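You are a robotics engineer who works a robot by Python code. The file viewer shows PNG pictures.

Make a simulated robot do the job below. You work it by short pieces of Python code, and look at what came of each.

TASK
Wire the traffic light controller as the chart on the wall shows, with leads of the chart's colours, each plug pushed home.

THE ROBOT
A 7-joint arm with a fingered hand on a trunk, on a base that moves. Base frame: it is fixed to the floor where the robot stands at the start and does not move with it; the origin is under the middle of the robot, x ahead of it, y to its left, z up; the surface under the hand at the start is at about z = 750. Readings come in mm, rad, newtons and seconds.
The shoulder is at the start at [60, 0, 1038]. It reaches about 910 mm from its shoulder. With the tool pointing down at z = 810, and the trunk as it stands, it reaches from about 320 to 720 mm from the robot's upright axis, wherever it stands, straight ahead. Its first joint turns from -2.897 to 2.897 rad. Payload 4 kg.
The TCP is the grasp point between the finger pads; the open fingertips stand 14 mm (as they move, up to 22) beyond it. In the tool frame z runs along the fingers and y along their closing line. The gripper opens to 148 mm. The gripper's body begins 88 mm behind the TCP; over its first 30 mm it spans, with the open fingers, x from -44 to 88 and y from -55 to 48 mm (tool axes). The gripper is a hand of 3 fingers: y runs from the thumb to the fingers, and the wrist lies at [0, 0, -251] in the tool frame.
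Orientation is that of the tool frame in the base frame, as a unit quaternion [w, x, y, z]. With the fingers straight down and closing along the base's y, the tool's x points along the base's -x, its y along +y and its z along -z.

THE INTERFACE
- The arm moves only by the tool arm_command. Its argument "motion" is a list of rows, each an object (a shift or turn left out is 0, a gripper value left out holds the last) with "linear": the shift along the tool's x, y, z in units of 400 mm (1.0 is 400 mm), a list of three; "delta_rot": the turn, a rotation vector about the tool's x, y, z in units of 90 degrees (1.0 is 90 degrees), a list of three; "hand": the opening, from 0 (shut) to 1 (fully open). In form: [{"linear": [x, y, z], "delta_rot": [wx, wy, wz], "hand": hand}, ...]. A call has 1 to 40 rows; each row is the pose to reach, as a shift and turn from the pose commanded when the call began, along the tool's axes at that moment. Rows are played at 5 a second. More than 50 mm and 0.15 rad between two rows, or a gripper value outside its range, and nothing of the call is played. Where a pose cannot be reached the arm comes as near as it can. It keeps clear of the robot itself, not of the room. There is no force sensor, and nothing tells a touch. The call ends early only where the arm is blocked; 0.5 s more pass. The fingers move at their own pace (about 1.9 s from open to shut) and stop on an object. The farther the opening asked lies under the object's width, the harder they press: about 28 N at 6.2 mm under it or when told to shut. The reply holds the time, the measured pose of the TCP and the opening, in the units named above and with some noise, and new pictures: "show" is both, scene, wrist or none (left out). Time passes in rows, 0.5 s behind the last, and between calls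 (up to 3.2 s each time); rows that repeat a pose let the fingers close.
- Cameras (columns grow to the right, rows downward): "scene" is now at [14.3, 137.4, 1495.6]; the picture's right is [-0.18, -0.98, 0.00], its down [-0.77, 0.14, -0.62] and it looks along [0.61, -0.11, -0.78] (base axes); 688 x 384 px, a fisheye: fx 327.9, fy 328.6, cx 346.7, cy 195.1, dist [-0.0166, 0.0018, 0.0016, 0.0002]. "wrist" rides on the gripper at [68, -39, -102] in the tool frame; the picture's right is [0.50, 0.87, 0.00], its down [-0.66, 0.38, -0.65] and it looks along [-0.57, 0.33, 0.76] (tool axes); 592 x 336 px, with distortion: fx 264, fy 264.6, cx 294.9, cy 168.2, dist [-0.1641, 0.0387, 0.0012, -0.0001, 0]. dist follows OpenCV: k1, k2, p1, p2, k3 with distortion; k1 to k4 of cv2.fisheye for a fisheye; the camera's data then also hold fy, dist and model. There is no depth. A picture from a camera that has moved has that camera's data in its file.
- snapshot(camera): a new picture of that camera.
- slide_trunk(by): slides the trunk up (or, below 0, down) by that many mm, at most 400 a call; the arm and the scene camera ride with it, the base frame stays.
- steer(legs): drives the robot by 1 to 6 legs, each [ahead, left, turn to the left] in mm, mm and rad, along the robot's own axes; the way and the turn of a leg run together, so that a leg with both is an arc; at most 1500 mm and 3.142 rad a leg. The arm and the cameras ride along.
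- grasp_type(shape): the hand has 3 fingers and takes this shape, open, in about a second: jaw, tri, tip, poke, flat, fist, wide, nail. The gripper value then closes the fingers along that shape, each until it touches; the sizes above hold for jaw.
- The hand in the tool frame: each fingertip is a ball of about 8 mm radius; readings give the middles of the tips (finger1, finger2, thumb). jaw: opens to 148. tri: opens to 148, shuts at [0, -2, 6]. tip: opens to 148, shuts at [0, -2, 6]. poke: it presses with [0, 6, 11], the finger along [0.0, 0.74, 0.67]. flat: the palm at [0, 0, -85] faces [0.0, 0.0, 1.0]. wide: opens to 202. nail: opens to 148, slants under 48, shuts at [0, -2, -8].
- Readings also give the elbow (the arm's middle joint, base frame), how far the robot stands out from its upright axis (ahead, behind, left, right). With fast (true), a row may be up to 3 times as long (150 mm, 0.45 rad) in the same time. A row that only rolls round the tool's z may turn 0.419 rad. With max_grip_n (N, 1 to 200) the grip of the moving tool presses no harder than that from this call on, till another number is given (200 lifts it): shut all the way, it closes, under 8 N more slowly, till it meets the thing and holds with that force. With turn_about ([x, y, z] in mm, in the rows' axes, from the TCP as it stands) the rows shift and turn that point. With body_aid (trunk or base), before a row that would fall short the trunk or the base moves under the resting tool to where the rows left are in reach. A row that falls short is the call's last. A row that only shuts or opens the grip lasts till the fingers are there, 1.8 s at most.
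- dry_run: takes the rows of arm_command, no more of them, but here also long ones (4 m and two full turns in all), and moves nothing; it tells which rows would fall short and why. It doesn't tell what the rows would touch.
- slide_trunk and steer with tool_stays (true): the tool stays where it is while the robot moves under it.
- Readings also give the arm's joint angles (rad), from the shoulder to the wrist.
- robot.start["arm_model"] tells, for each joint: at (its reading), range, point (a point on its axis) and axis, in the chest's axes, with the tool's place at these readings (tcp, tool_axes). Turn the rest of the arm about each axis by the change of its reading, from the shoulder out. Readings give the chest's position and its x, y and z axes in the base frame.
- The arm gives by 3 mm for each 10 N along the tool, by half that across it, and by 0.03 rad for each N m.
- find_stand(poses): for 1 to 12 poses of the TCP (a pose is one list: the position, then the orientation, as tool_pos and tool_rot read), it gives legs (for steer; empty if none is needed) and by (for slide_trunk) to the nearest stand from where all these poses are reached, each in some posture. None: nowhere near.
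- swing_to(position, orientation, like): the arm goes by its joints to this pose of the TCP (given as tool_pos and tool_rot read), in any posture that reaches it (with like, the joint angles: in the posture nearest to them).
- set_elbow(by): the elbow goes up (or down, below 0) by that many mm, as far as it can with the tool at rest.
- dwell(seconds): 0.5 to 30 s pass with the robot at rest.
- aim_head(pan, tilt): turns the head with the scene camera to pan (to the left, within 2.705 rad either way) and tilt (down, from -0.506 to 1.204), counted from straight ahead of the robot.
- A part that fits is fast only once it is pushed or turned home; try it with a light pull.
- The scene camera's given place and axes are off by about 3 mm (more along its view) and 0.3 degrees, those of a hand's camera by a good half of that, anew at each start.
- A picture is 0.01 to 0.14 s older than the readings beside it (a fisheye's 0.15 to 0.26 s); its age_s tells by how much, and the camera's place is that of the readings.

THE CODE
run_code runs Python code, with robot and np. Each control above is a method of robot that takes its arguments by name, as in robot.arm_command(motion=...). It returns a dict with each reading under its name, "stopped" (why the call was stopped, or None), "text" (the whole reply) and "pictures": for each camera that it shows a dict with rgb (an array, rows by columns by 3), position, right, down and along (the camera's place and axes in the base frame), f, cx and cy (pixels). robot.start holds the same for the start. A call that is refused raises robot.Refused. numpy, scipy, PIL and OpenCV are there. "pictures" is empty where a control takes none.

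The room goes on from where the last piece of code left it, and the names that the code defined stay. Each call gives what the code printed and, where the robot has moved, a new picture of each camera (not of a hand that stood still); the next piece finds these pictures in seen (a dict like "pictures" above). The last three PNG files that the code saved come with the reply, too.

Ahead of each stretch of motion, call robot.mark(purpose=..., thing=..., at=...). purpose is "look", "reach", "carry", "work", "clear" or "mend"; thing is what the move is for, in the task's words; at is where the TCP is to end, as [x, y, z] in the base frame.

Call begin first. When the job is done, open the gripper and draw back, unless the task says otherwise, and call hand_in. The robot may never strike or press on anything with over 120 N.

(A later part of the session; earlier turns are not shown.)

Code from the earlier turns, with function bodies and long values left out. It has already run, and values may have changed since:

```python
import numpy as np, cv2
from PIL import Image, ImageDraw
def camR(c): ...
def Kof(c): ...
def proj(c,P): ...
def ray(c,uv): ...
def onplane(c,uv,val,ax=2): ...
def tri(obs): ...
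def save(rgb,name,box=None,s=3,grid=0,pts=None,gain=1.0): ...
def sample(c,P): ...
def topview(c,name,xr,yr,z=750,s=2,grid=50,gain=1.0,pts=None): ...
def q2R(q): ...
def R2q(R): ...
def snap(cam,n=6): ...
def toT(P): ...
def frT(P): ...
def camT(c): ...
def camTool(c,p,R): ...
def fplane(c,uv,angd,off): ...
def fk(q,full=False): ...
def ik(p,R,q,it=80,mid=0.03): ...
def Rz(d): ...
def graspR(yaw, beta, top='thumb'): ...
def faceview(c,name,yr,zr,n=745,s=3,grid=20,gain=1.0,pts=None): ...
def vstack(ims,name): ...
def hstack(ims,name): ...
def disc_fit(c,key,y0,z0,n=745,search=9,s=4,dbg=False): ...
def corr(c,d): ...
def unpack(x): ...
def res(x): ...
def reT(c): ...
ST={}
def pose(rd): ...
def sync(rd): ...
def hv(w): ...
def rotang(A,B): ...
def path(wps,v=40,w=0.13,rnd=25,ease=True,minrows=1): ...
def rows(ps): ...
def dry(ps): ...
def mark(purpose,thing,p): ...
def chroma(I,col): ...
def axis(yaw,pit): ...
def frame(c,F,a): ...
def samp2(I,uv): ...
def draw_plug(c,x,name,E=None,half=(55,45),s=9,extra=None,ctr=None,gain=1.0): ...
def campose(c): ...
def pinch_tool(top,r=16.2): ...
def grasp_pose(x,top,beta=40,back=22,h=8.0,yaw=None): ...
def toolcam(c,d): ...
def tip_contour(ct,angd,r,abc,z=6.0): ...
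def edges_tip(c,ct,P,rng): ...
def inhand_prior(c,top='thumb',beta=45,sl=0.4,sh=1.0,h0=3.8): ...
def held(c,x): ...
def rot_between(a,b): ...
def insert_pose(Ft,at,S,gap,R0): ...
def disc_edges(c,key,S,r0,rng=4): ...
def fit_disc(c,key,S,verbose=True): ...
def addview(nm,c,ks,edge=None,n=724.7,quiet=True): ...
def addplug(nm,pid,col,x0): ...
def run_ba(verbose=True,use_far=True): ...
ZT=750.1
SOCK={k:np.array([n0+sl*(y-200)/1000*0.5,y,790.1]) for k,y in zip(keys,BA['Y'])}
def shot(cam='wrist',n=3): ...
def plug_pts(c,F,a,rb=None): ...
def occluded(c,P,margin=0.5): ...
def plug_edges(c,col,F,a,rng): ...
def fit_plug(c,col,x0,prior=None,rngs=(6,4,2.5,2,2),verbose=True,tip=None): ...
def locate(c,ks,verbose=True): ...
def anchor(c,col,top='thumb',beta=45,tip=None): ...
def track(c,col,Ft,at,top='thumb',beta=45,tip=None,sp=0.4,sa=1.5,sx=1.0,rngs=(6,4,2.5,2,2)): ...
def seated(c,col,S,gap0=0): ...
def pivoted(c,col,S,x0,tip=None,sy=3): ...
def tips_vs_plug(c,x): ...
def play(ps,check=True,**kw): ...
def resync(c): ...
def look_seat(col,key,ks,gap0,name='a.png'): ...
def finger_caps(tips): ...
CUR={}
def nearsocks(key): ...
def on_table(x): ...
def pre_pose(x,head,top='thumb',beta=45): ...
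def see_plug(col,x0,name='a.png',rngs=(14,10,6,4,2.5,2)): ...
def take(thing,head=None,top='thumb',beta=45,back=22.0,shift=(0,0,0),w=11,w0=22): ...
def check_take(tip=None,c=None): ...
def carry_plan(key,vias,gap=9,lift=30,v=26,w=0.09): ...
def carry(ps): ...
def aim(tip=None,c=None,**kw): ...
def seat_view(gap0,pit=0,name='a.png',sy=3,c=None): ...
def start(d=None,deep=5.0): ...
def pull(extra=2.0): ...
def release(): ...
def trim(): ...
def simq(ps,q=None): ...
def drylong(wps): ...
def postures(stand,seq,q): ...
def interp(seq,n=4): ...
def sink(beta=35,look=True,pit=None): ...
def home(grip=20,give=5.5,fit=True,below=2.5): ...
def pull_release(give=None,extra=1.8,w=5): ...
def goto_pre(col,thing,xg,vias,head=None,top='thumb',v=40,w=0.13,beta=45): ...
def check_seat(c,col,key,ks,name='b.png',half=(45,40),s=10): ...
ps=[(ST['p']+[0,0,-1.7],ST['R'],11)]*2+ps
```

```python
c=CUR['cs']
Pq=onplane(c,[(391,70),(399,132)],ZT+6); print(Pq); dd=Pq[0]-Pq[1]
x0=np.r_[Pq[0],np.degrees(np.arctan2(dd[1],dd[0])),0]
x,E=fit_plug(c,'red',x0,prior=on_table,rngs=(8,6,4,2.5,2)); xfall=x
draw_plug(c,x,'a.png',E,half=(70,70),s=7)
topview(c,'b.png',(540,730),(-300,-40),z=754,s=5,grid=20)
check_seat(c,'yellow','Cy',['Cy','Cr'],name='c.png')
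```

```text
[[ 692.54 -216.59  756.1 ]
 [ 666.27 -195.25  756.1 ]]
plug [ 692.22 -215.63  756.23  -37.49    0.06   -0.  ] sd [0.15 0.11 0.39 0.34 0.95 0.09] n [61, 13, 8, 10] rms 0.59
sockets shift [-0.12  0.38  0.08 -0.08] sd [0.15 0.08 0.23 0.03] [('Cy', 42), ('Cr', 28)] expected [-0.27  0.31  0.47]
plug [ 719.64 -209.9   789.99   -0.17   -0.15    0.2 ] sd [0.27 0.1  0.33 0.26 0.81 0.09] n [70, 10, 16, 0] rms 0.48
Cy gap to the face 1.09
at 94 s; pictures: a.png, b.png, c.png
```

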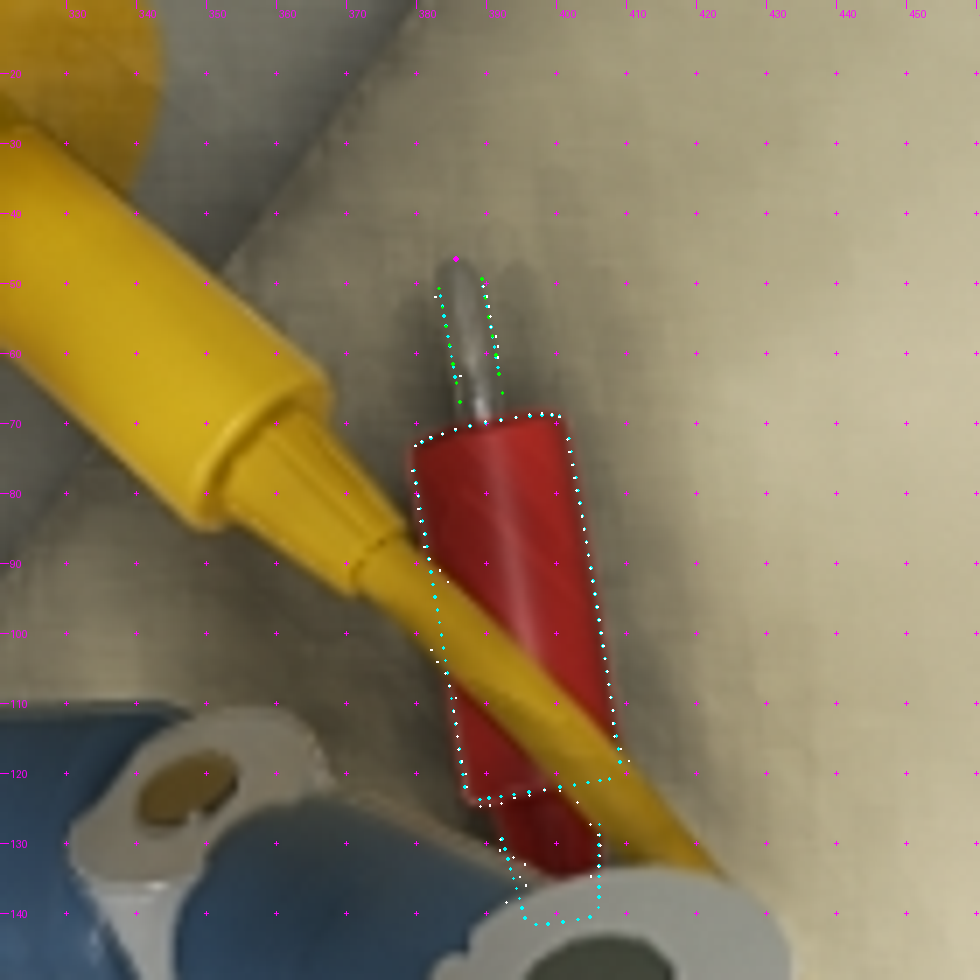

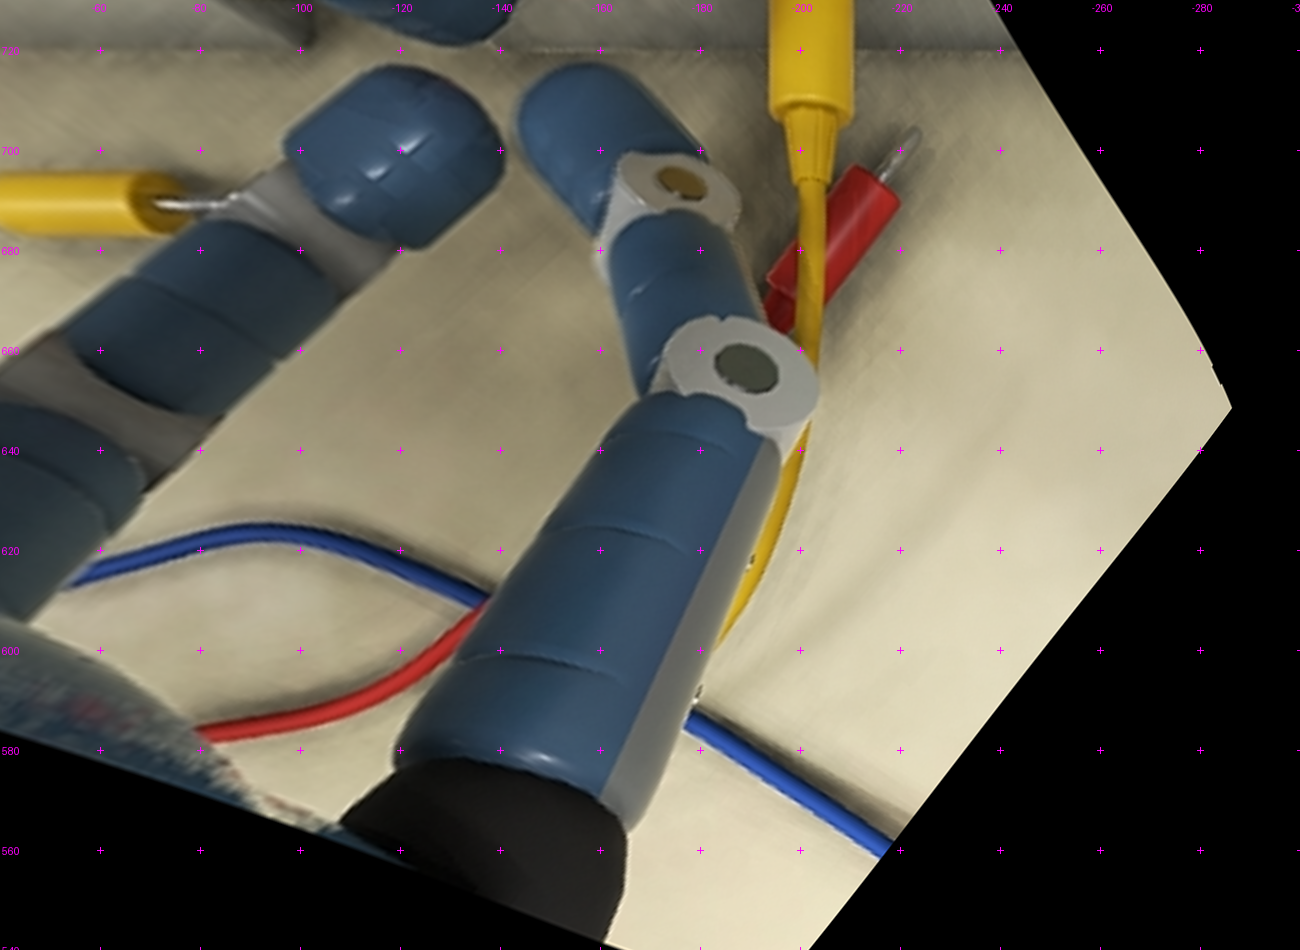

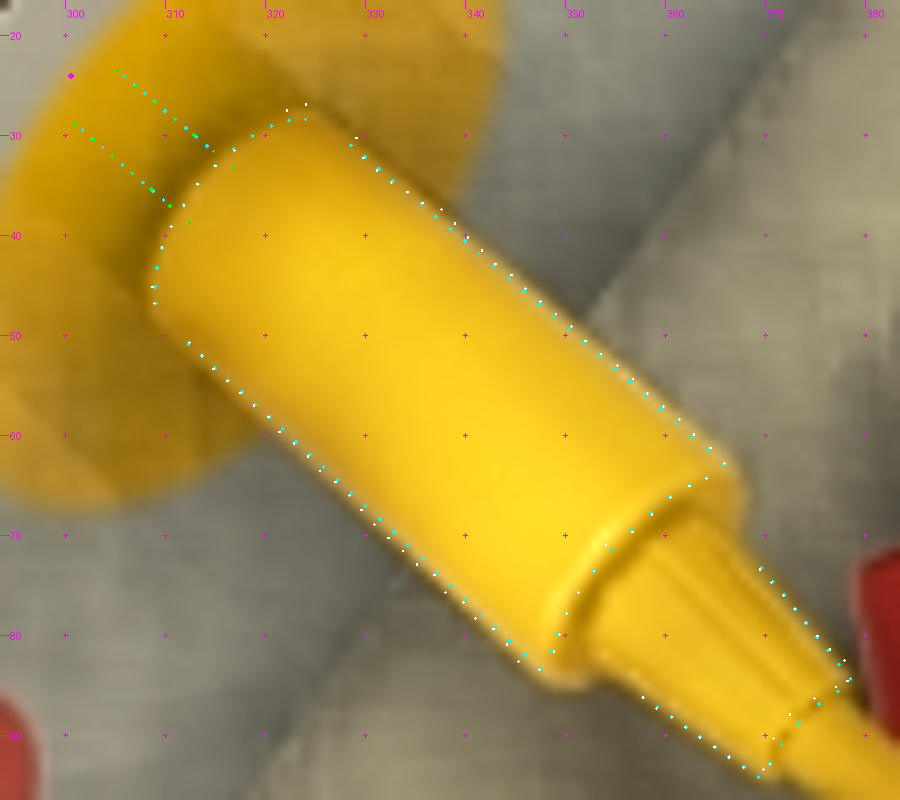

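```python
a=axis(xfall[3],0); off=0.5*(CUR['cs']['tp']+CUR['cs']['rp'])-CUR['cs']['cp']
Pc=xfall[:3]-a*50-off; Pc[2]=ZT+9.0-off[2]
Rd=graspR(-45,55); pd=Pc-Rd@pinch_tool('thumb',6); pe=pd+axis(118,0)*60
mark('mend','red lead, right plug',pe)
ps=path([(np.array([655,-165,805]),graspR(-20,50),0),(pd+[-3,5,14],Rd,0),(pd,Rd,0)],v=22,w=0.12,rnd=12)
ps+=[(pd+(pe-pd)*s,Rd,0) for s in (0.08,0.28,0.52,0.76,0.94,1.0)]
Rg=graspR(-52,45)
ps+=[(pe+[0,0,8],Rd,22),(pe+[0,-4,22],graspR(-49,50),22),(pe+[0,-8,34],Rg,22)]
rd=play(ps,max_grip_n=7)
c=shot(); topview(c,'b.png',(540,730),(-260,-20),z=754,s=5,grid=20)
```

```text
t=98.0 rows=19 p=[ 621.86 -139.29  799.1 ] err=[-2.43 -0.56 -1.92] rot=[ 0.22  0.17 -0.34] w=21.4 tips=[[15.7, 8.7, 6.2], [-15.7, 10.1, 5.8], [0.5, -19.2, 5.7]] q=[-0.115, 1.08, -0.853, 1.749, 2.241, 0.258, 1.742]
cam pose - cmd [-0.86 -1.23 -3.3 ] [ 0.13  0.05 -0.03]
at 98 s; pictures: scene, wrist, b.png
```

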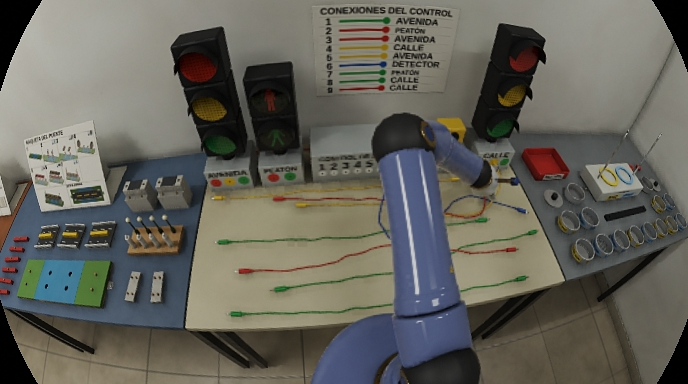

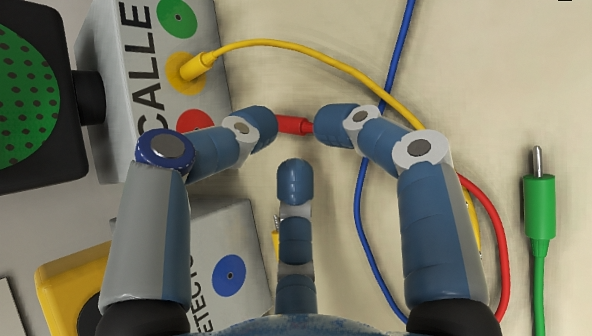

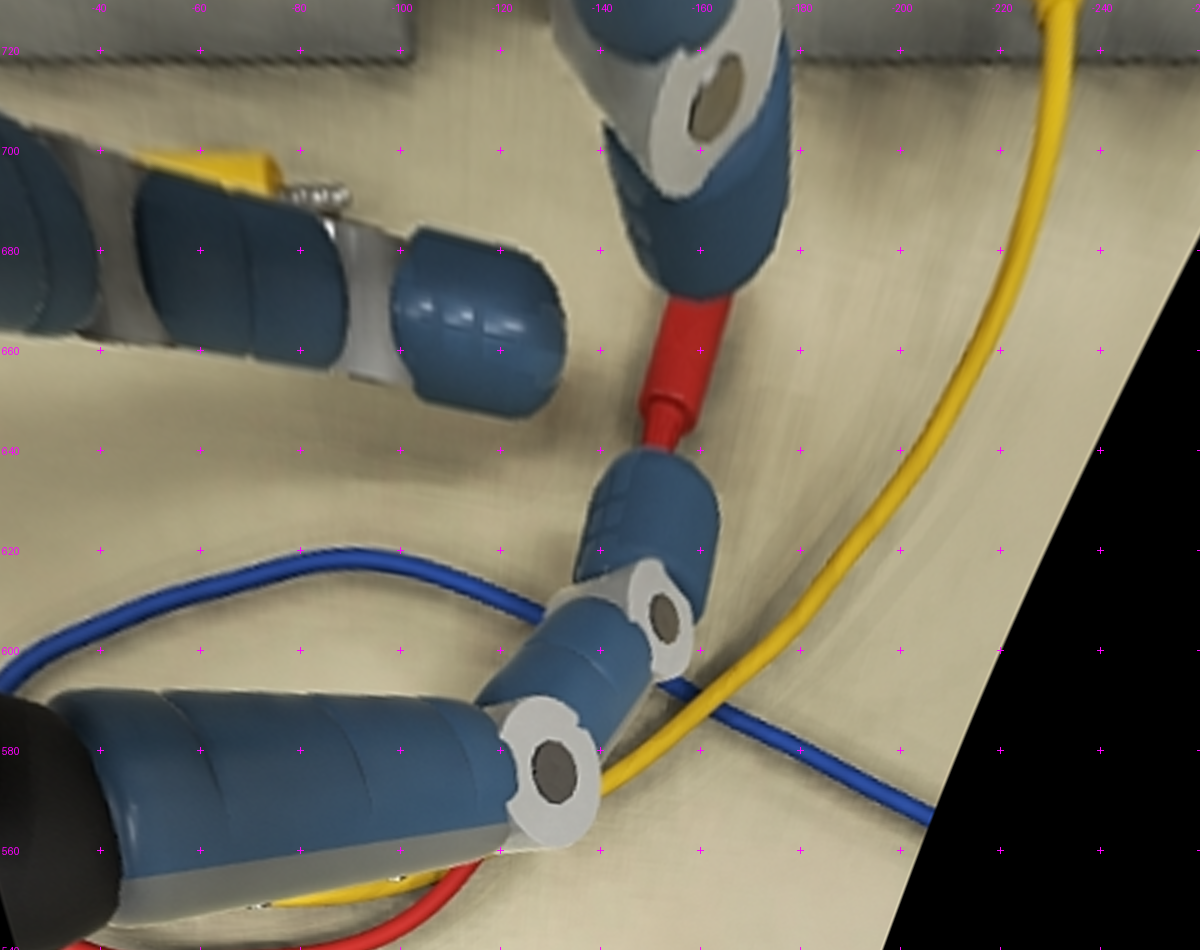

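```python
import os, inspect
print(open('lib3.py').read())
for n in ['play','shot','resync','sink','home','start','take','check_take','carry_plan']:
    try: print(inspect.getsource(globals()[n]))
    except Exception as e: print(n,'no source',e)
cs=shot('scene',4); cw=shot('wrist',3)
save(cs['rgb'],'a.png',s=2); save(cw['rgb'],'b.png',s=2)
```

```text
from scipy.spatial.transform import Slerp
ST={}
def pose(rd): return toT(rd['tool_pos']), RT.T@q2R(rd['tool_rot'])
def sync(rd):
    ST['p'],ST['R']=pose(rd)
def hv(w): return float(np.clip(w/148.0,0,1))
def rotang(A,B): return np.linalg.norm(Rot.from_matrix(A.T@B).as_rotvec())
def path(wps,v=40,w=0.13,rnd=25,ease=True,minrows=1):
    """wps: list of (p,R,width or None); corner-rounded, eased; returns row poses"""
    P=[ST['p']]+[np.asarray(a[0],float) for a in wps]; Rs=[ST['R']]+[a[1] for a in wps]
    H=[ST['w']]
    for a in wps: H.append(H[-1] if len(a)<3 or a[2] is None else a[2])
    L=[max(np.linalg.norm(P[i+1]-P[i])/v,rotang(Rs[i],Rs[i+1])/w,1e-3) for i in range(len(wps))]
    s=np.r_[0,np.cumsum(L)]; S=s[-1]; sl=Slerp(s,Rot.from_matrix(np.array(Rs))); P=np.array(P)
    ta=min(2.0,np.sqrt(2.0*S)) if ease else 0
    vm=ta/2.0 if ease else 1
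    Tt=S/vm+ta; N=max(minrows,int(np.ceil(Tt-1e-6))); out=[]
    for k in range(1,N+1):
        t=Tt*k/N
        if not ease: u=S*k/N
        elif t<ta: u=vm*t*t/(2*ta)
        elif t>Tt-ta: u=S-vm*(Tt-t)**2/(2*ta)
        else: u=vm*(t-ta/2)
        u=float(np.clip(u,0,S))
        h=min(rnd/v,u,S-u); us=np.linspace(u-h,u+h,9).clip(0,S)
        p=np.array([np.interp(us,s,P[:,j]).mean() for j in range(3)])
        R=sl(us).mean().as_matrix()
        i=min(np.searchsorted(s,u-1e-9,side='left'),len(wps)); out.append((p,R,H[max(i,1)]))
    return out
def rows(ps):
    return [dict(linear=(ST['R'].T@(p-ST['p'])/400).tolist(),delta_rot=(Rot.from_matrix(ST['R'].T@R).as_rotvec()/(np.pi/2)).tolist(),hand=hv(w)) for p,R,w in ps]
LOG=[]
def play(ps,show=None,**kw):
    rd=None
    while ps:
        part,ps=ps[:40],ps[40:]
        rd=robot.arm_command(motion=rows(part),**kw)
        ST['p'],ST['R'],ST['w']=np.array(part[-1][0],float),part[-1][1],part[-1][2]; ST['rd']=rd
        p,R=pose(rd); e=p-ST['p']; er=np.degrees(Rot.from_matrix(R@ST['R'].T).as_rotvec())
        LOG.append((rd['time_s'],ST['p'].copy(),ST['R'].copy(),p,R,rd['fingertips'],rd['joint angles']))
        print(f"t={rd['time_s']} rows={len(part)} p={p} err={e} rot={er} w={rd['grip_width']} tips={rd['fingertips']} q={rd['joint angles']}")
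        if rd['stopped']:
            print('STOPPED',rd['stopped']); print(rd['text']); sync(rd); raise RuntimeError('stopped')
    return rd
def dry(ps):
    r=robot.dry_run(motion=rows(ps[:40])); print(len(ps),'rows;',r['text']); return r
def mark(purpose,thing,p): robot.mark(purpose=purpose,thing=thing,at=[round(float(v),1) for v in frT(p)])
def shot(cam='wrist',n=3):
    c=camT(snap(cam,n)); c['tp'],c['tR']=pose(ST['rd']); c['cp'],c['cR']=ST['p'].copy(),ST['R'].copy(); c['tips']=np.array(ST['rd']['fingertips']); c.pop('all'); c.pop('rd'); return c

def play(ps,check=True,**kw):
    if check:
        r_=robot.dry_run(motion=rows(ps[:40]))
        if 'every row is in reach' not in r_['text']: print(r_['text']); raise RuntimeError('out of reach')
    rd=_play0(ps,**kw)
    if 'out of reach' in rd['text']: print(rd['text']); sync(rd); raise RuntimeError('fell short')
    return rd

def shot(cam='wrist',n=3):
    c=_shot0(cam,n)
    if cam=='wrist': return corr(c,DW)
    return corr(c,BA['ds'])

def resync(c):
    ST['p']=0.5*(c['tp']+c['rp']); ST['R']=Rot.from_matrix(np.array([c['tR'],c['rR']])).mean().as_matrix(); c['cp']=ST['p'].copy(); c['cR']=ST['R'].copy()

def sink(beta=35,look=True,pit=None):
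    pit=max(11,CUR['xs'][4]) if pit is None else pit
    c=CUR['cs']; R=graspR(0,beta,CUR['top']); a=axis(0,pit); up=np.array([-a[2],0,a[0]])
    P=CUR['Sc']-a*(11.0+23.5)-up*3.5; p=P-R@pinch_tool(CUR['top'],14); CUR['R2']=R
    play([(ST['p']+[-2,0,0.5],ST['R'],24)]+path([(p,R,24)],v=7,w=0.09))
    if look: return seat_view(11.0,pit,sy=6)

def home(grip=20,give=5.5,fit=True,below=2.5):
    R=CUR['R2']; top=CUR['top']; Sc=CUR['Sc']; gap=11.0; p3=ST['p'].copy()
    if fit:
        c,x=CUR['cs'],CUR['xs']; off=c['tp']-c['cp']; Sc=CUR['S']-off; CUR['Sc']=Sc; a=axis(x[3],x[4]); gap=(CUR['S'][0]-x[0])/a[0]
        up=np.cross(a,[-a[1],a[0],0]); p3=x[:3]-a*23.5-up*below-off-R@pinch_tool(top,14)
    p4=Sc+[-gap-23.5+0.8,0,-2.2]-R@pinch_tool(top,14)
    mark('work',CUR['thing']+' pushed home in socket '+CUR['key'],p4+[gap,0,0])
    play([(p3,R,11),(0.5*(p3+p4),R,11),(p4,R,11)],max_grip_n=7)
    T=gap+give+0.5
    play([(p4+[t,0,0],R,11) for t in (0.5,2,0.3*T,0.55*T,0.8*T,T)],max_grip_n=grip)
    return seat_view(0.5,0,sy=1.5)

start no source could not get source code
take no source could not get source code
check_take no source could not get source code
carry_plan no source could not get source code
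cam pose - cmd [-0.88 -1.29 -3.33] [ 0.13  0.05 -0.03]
at 98 s; pictures: a.png, b.png
```

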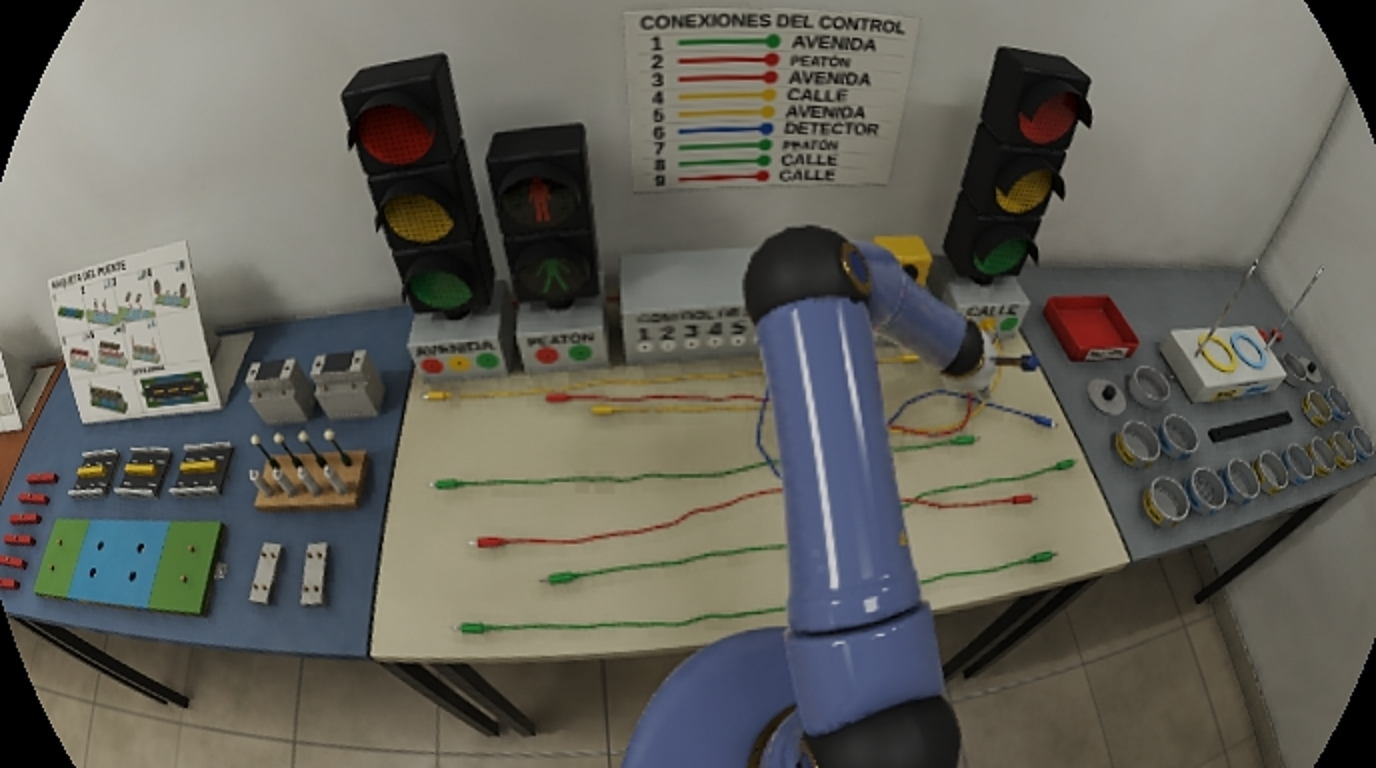

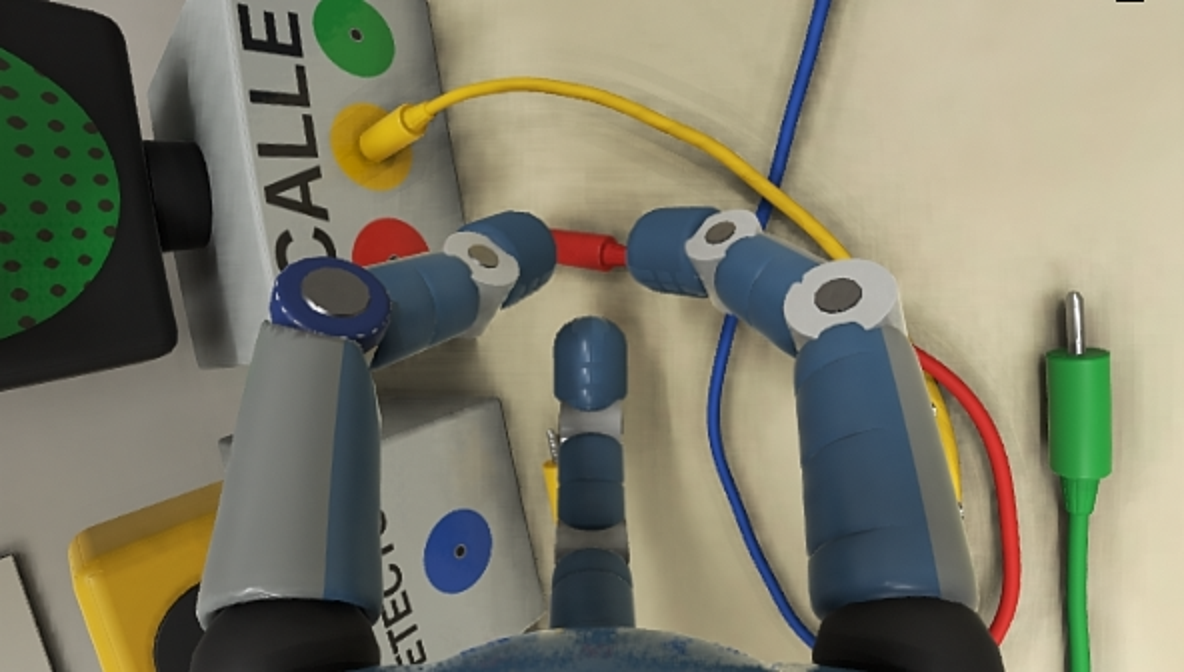

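```python
print(robot.start.keys())
topview(cw,'a.png',(500,730),(-290,-40),z=752,s=4,grid=20,gain=1.1)
save(cw['rgb'],'b.png',(200,80,400,230),s=6,gain=1.3)
print(ST['rd']['text'])
```

```text
dict_keys(['stopped', 'text', 'time_s', 'tool_pos', 'tool_rot', 'grip_width', 'shape', 'fingertips', 'joint angles', 'elbow', 'trunk travel left (down, up)', 'robot x, y, heading', 'stands out', 'chest position', 'chest axes', 'head pan, tilt', 'pictures', 'arm_model'])
time_s: 98.0
tool_pos: [536.0, -344.7, 799.1]
tool_rot: [0.058, -0.141, 0.914, -0.376]
grip_width: 21.4
shape: jaw
fingertips: [[15.7, 8.7, 6.2], [-15.7, 10.1, 5.8], [0.5, -19.2, 5.7]]
joint angles: [-0.115, 1.08, -0.853, 1.749, 2.241, 0.258, 1.742]
elbow: [457.8, 81.8, 1172.6]
joints allow a turn about the tool's z of: [1.92, -5.76]
trunk travel left (down, up): [-473.0, 117.0]
robot x, y, heading: [107.6, 196.3, -0.342]
stands out: [613.0, 333.0, 326.0, 393.0]
chest position: [108.0, 196.6, 1037.8]
chest axes: [[0.9421, -0.3352, 0.0], [0.3352, 0.9421, 0.0003], [-0.0001, -0.0003, 1.0]]
head pan, tilt: [-0.119, 0.88]
at 98 s; pictures: a.png, b.png
```

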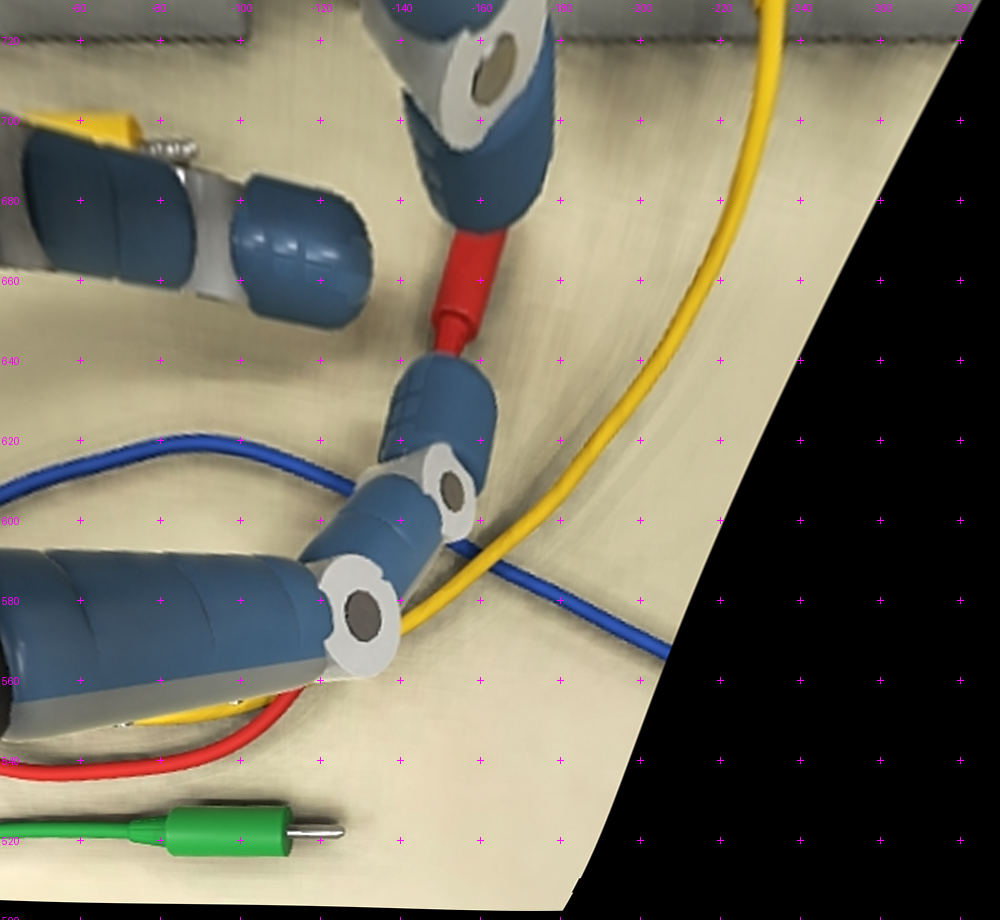

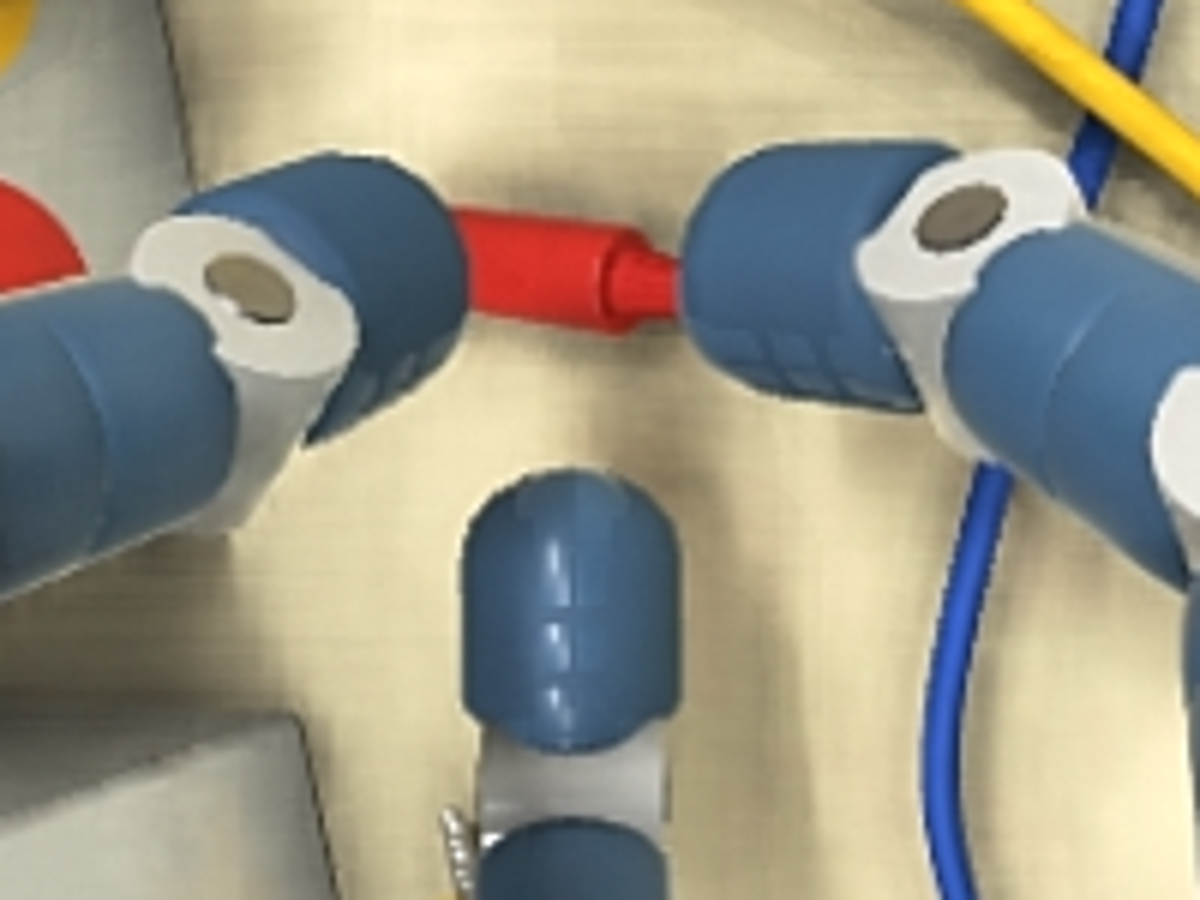

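```python
c,x=goto_pre('red','red lead, right plug',[674,-160.5,756,-13,0],[],beta=40)
```

```text
t=100.3 rows=8 p=[ 637.52 -153.25  792.3 ] err=[-0.65 -1.03 -1.14] rot=[-0.24  0.1   0.2 ] w=21.5 tips=[[15.7, 8.7, 6.2], [-15.7, 10.1, 5.8], [0.5, -19.2, 5.7]] q=[0.08, 1.265, -1.007, 1.682, 2.307, 1.059, 1.22]
cam pose - cmd [-0.42 -0.9  -1.7 ] [-0.12  0.23  0.12]
plug [ 672.96 -160.51  755.73  -16.35   -0.19   -0.16] sd [0.33 0.16 0.39 0.46 0.66 0.11] n [44, 13, 4, 18] rms 0.23
at 100 s; pictures: scene, wrist, a.png
```

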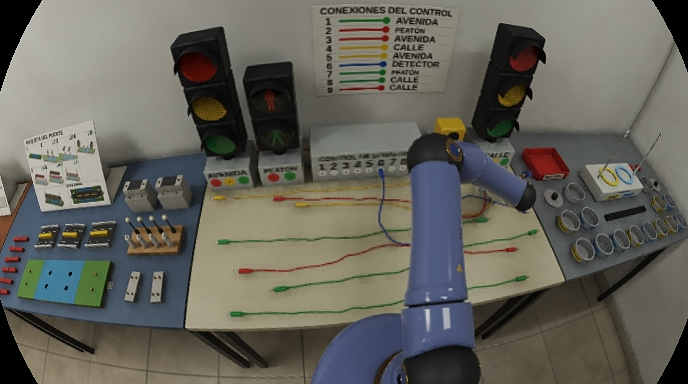

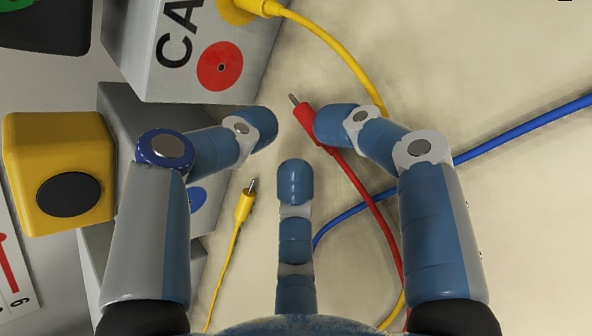

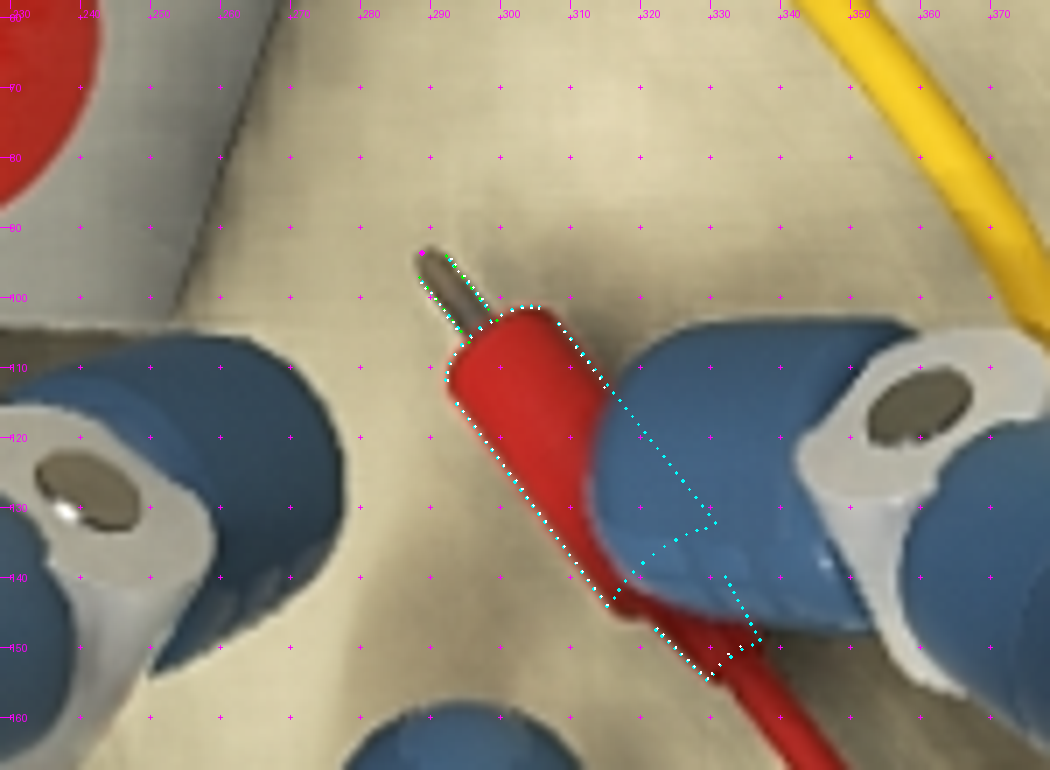

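```python
def take(thing,head=None,top='thumb',beta=40,back=22.5,shift=(0,0,0),w=11,w0=22,seat=4.0,look=True):
    c,x=CUR['c'],CUR['x']; head=x[3] if head is None else head; R=graspR(head,beta,top)
    off=c['tp']-c['cp']; off[2]=0.5*(off[2]+(c['rp']-c['cp'])[2])
    P=x[:3]-axis(x[3],0)*back+shift; P[2]=ZT+8.8; P-=off
    pg=P-R@pinch_tool(top,16.0); pa=pg.copy(); pa[2]=(P-R@pinch_tool(top,(w0+16)/2))[2]; pg[2]-=seat
    mark('reach',thing,pg); CUR.update(top=top,beta=beta,thing=thing,w=w,seat=seat)
    ps=path([(pa+[0,0,6]-R[:,2]*3,R,w0),(pa,R,w0)],v=13,rnd=4)+[(pa,R,w),(0.5*(pa+pg),R,w),(pg,R,w)]
    play(ps,max_grip_n=7)
    if look: return check_take()
x=take('red lead, right plug')
```

```text
t=102.8 rows=8 p=[ 651.32 -154.59  767.3 ] err=[-0.99 -1.16  0.99] rot=[-0.14  0.1   0.31] w=12.0 tips=[[12.3, 5.5, 6.6], [-13.2, 4.5, 6.0], [-0.3, -13.0, 6.0]] q=[0.073, 1.33, -0.974, 1.628, 2.384, 0.983, 1.246]
cam pose - cmd [-1.88 -0.91  0.59] [-0.05  0.17  0.4 ]
plug [ 673.46 -161.05  755.71  -16.37    0.37    0.01] sd [0.36 0.2  0.44 0.4  0.58 0.1 ] n [41, 7, 13, 13] rms 0.39
in hand: front 23.8 ahead of pinch, lat 0.1, up -2.2, yaw -0.4, pitch 0.5
  tip behind front 22.4 offset [ -3.5  -11.84   2.89] dist 12.7
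  tip behind front 22.4 offset [ 3.68 12.63  4.  ] dist 13.8
  tip behind front 10.9 offset [-0.01  0.38 17.32] dist 17.3
at 104 s; pictures: scene, wrist, a.png
```

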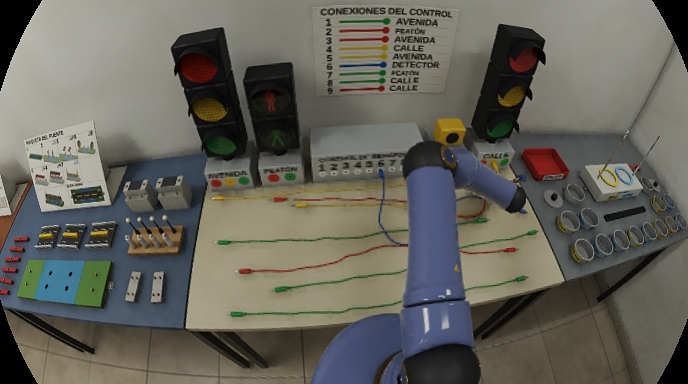

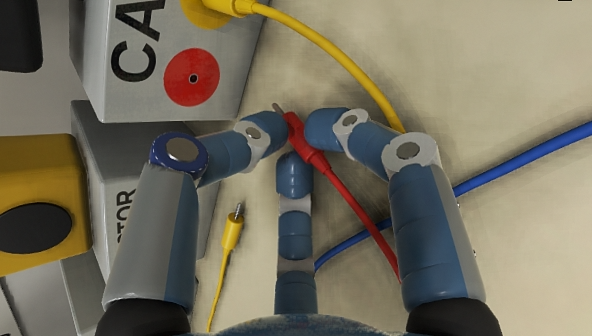

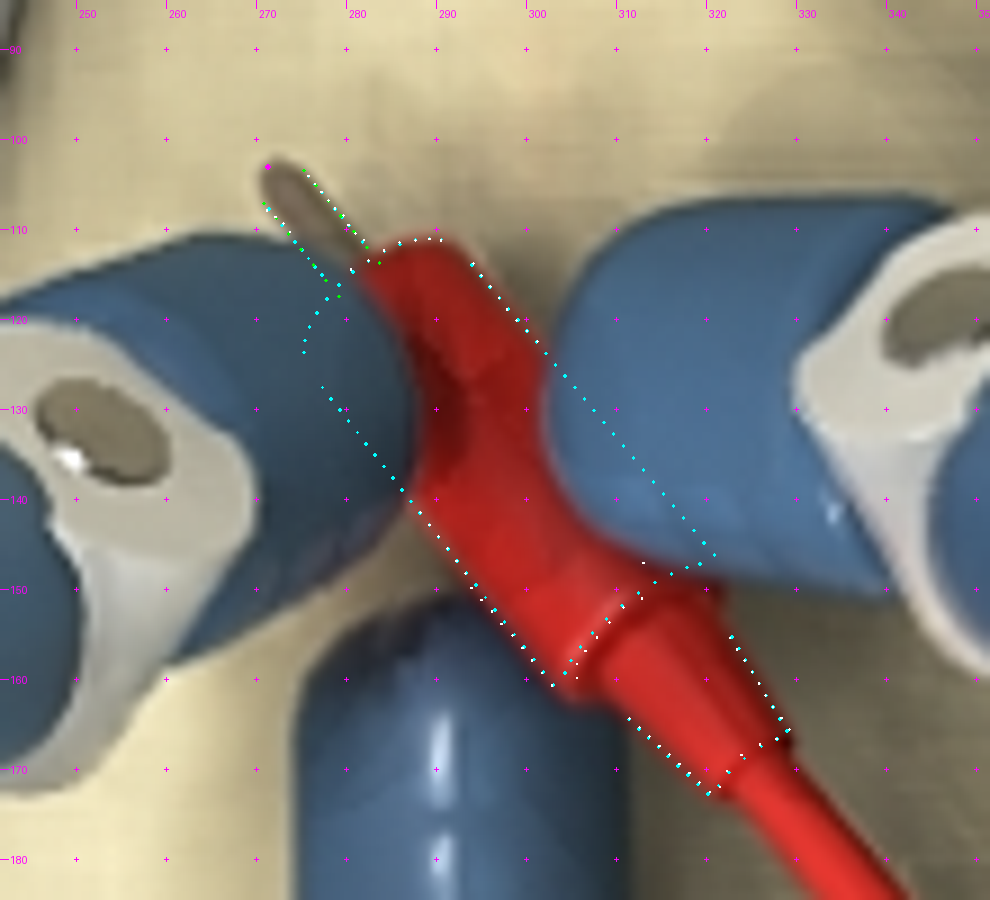

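```python
p0=ST['p'].copy(); R=ST['R']
mark('carry','red lead, right plug',p0+[0,0,10])
play([(p0+[0,0,z],R,11) for z in (3,6.5,10)])
def inhand(name='a.png',**kw):
    c=shot(); x,E=track(c,CUR['col'],CUR['Ft'],CUR['at'],CUR['top'],CUR['beta'],**kw); tips_vs_plug(c,x)
    draw_plug(c,x,name,E,half=(55,50),s=9,gain=1.3,ctr=(297,135)); return c,x
c1,x1=inhand('a.png',sp=1.5,sa=4)
```

```text
t=105.7 rows=3 p=[ 651.58 -154.71  774.4 ] err=[-0.74 -1.27 -1.91] rot=[-0.04  0.21  0.29] w=11.5 tips=[[12.3, 10.6, 7.3], [-12.1, 9.8, 6.6], [-0.3, -13.0, 6.0]] q=[0.07, 1.309, -0.979, 1.634, 2.361, 0.977, 1.258]
cam pose - cmd [-0.2  -1.35 -1.63] [0.13 0.23 0.35]
plug [ 674.   -161.47  762.19  -16.66    0.21    0.05] sd [0.62 0.37 0.8  0.75 1.18 0.12] n [48, 8, 10, 16] rms 0.57
in hand: front 23.4 ahead of pinch, lat -0.1, up -2.6, yaw -0.7, pitch 0.5
  tip behind front 24.0 offset [ -3.49 -11.66  -0.24] dist 12.2
  tip behind front 24.3 offset [ 3.5  11.72  0.84] dist 12.3
  tip behind front 9.8 offset [ 0.1   0.57 18.57] dist 18.6
at 107 s; pictures: scene, wrist, a.png
```

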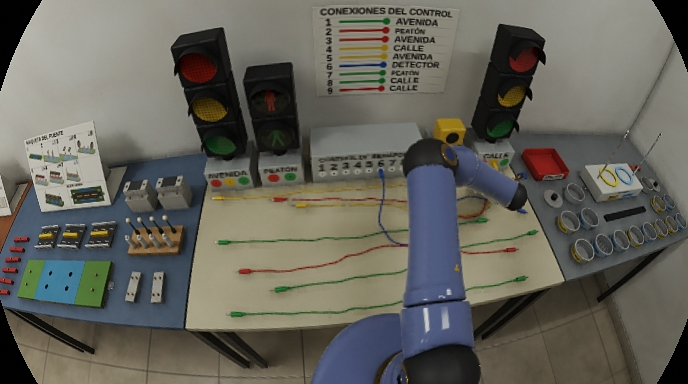

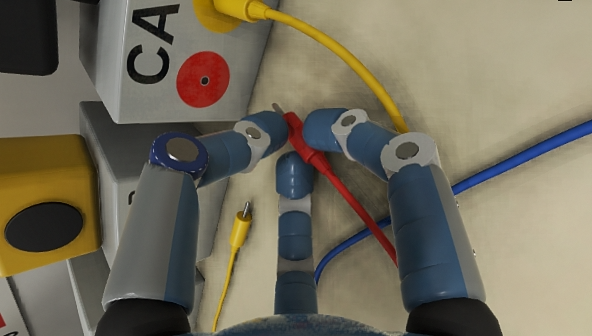

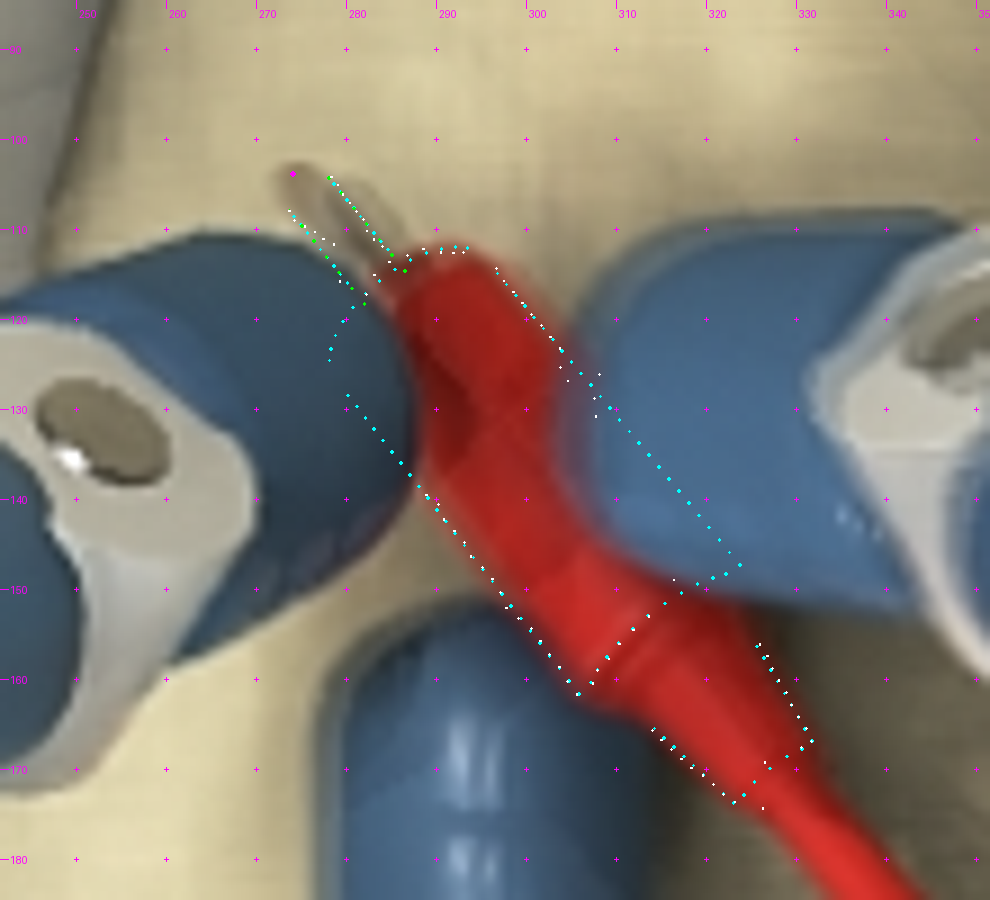

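```python
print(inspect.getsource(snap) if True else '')
ims=[]
for i in range(6):
    r_=robot.snapshot(camera='wrist'); print(r_.get('time_s'),r_.get('fingertips'),r_.get('grip_width'),r_.get('tool_pos'))
    ims.append(save(r_['pictures']['wrist']['rgb'],None,(260,95,345,180),s=5,gain=1.3,grid=10))
vstack([hstack(ims[:3],None),hstack(ims[3:],None)],'a.png') if False else None
W=Image.new('RGB',(425*3,425*2))
for i,im in enumerate(ims): W.paste(im,(425*(i%3),425*(i//3)))
W.save('a.png')
```

```text
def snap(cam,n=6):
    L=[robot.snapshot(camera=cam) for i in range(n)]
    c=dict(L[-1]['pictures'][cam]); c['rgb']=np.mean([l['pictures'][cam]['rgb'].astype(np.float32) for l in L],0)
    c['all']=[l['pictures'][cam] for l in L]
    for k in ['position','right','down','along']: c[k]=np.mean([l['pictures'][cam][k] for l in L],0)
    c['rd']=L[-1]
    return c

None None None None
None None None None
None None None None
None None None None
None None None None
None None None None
at 107 s; pictures: a.png
```

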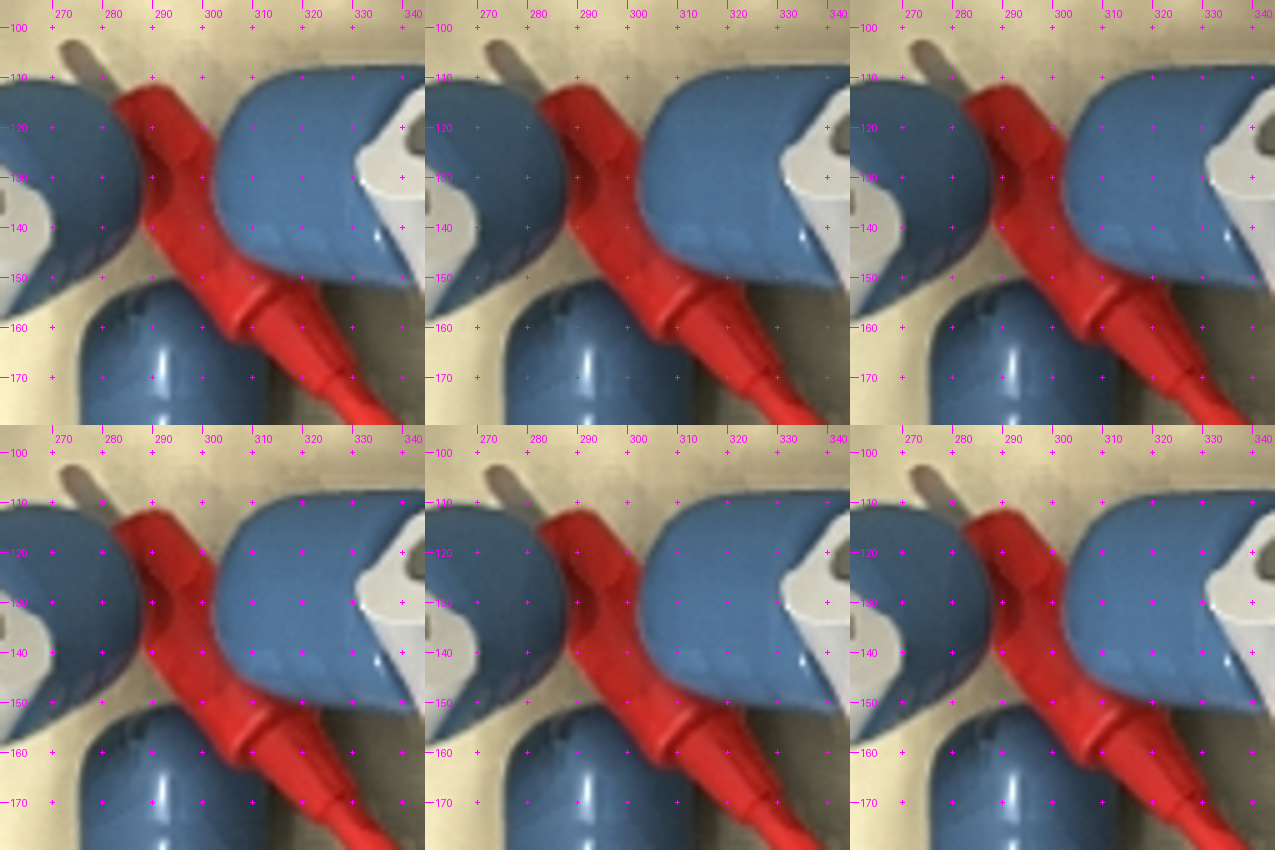

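```python
c1=shot(); c1['tips']=np.array([[12.3,7.3,6.5],[-12.3,7.1,6.3],[-0.3,-13,6.]])
x1,E=track(c1,'red',CUR['Ft'],CUR['at'],'thumb',40,sp=1.5,sa=4); tips_vs_plug(c1,x1)
play([(ST['p'],ST['R'],5)]*2,max_grip_n=15)
c2,x2=inhand('a.png',sp=1.5,sa=4)
```

```text
cam pose - cmd [-0.2  -1.35 -1.67] [0.12 0.23 0.35]
plug [ 674.5  -161.62  762.93  -17.39    1.26    0.06] sd [0.59 0.3  0.7  0.7  1.09 0.12] n [43, 8, 12, 13] rms 0.35
in hand: front 23.4 ahead of pinch, lat 0.2, up -2.9, yaw -1.4, pitch 1.5
  tip behind front 22.8 offset [ -3.77 -11.87   2.42] dist 12.7
  tip behind front 23.4 offset [ 3.57 11.6   2.74] dist 12.4
  tip behind front 10.0 offset [-0.25  0.54 17.97] dist 18.0
t=108.1 rows=2 p=[ 651.58 -154.71  774.4 ] err=[-0.74 -1.27 -1.91] rot=[-0.04  0.21  0.29] w=4.1 tips=[[8.9, 5.0, 6.3], [-8.4, 5.0, 6.0], [0.2, -9.4, 5.8]] q=[0.07, 1.309, -0.979, 1.634, 2.361, 0.977, 1.258]
cam pose - cmd [-0.24 -1.27 -1.58] [0.11 0.23 0.36]
plug [ 674.21 -163.24  758.42  -14.12   -3.72   -0.28] sd [0.64 0.29 0.75 0.76 1.21 0.16] n [19, 10, 6, 18] rms 0.62
in hand: front 22.7 ahead of pinch, lat -2.9, up -7.1, yaw 1.9, pitch -3.5
  tip behind front 22.8 offset [-1.04 -5.98  6.94] dist 9.2
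  tip behind front 22.4 offset [ 3.19 10.79  7.17] dist 13.3
  tip behind front 14.3 offset [ 1.76  1.97 18.81] dist 19.0
at 108 s; pictures: scene, wrist, a.png
```

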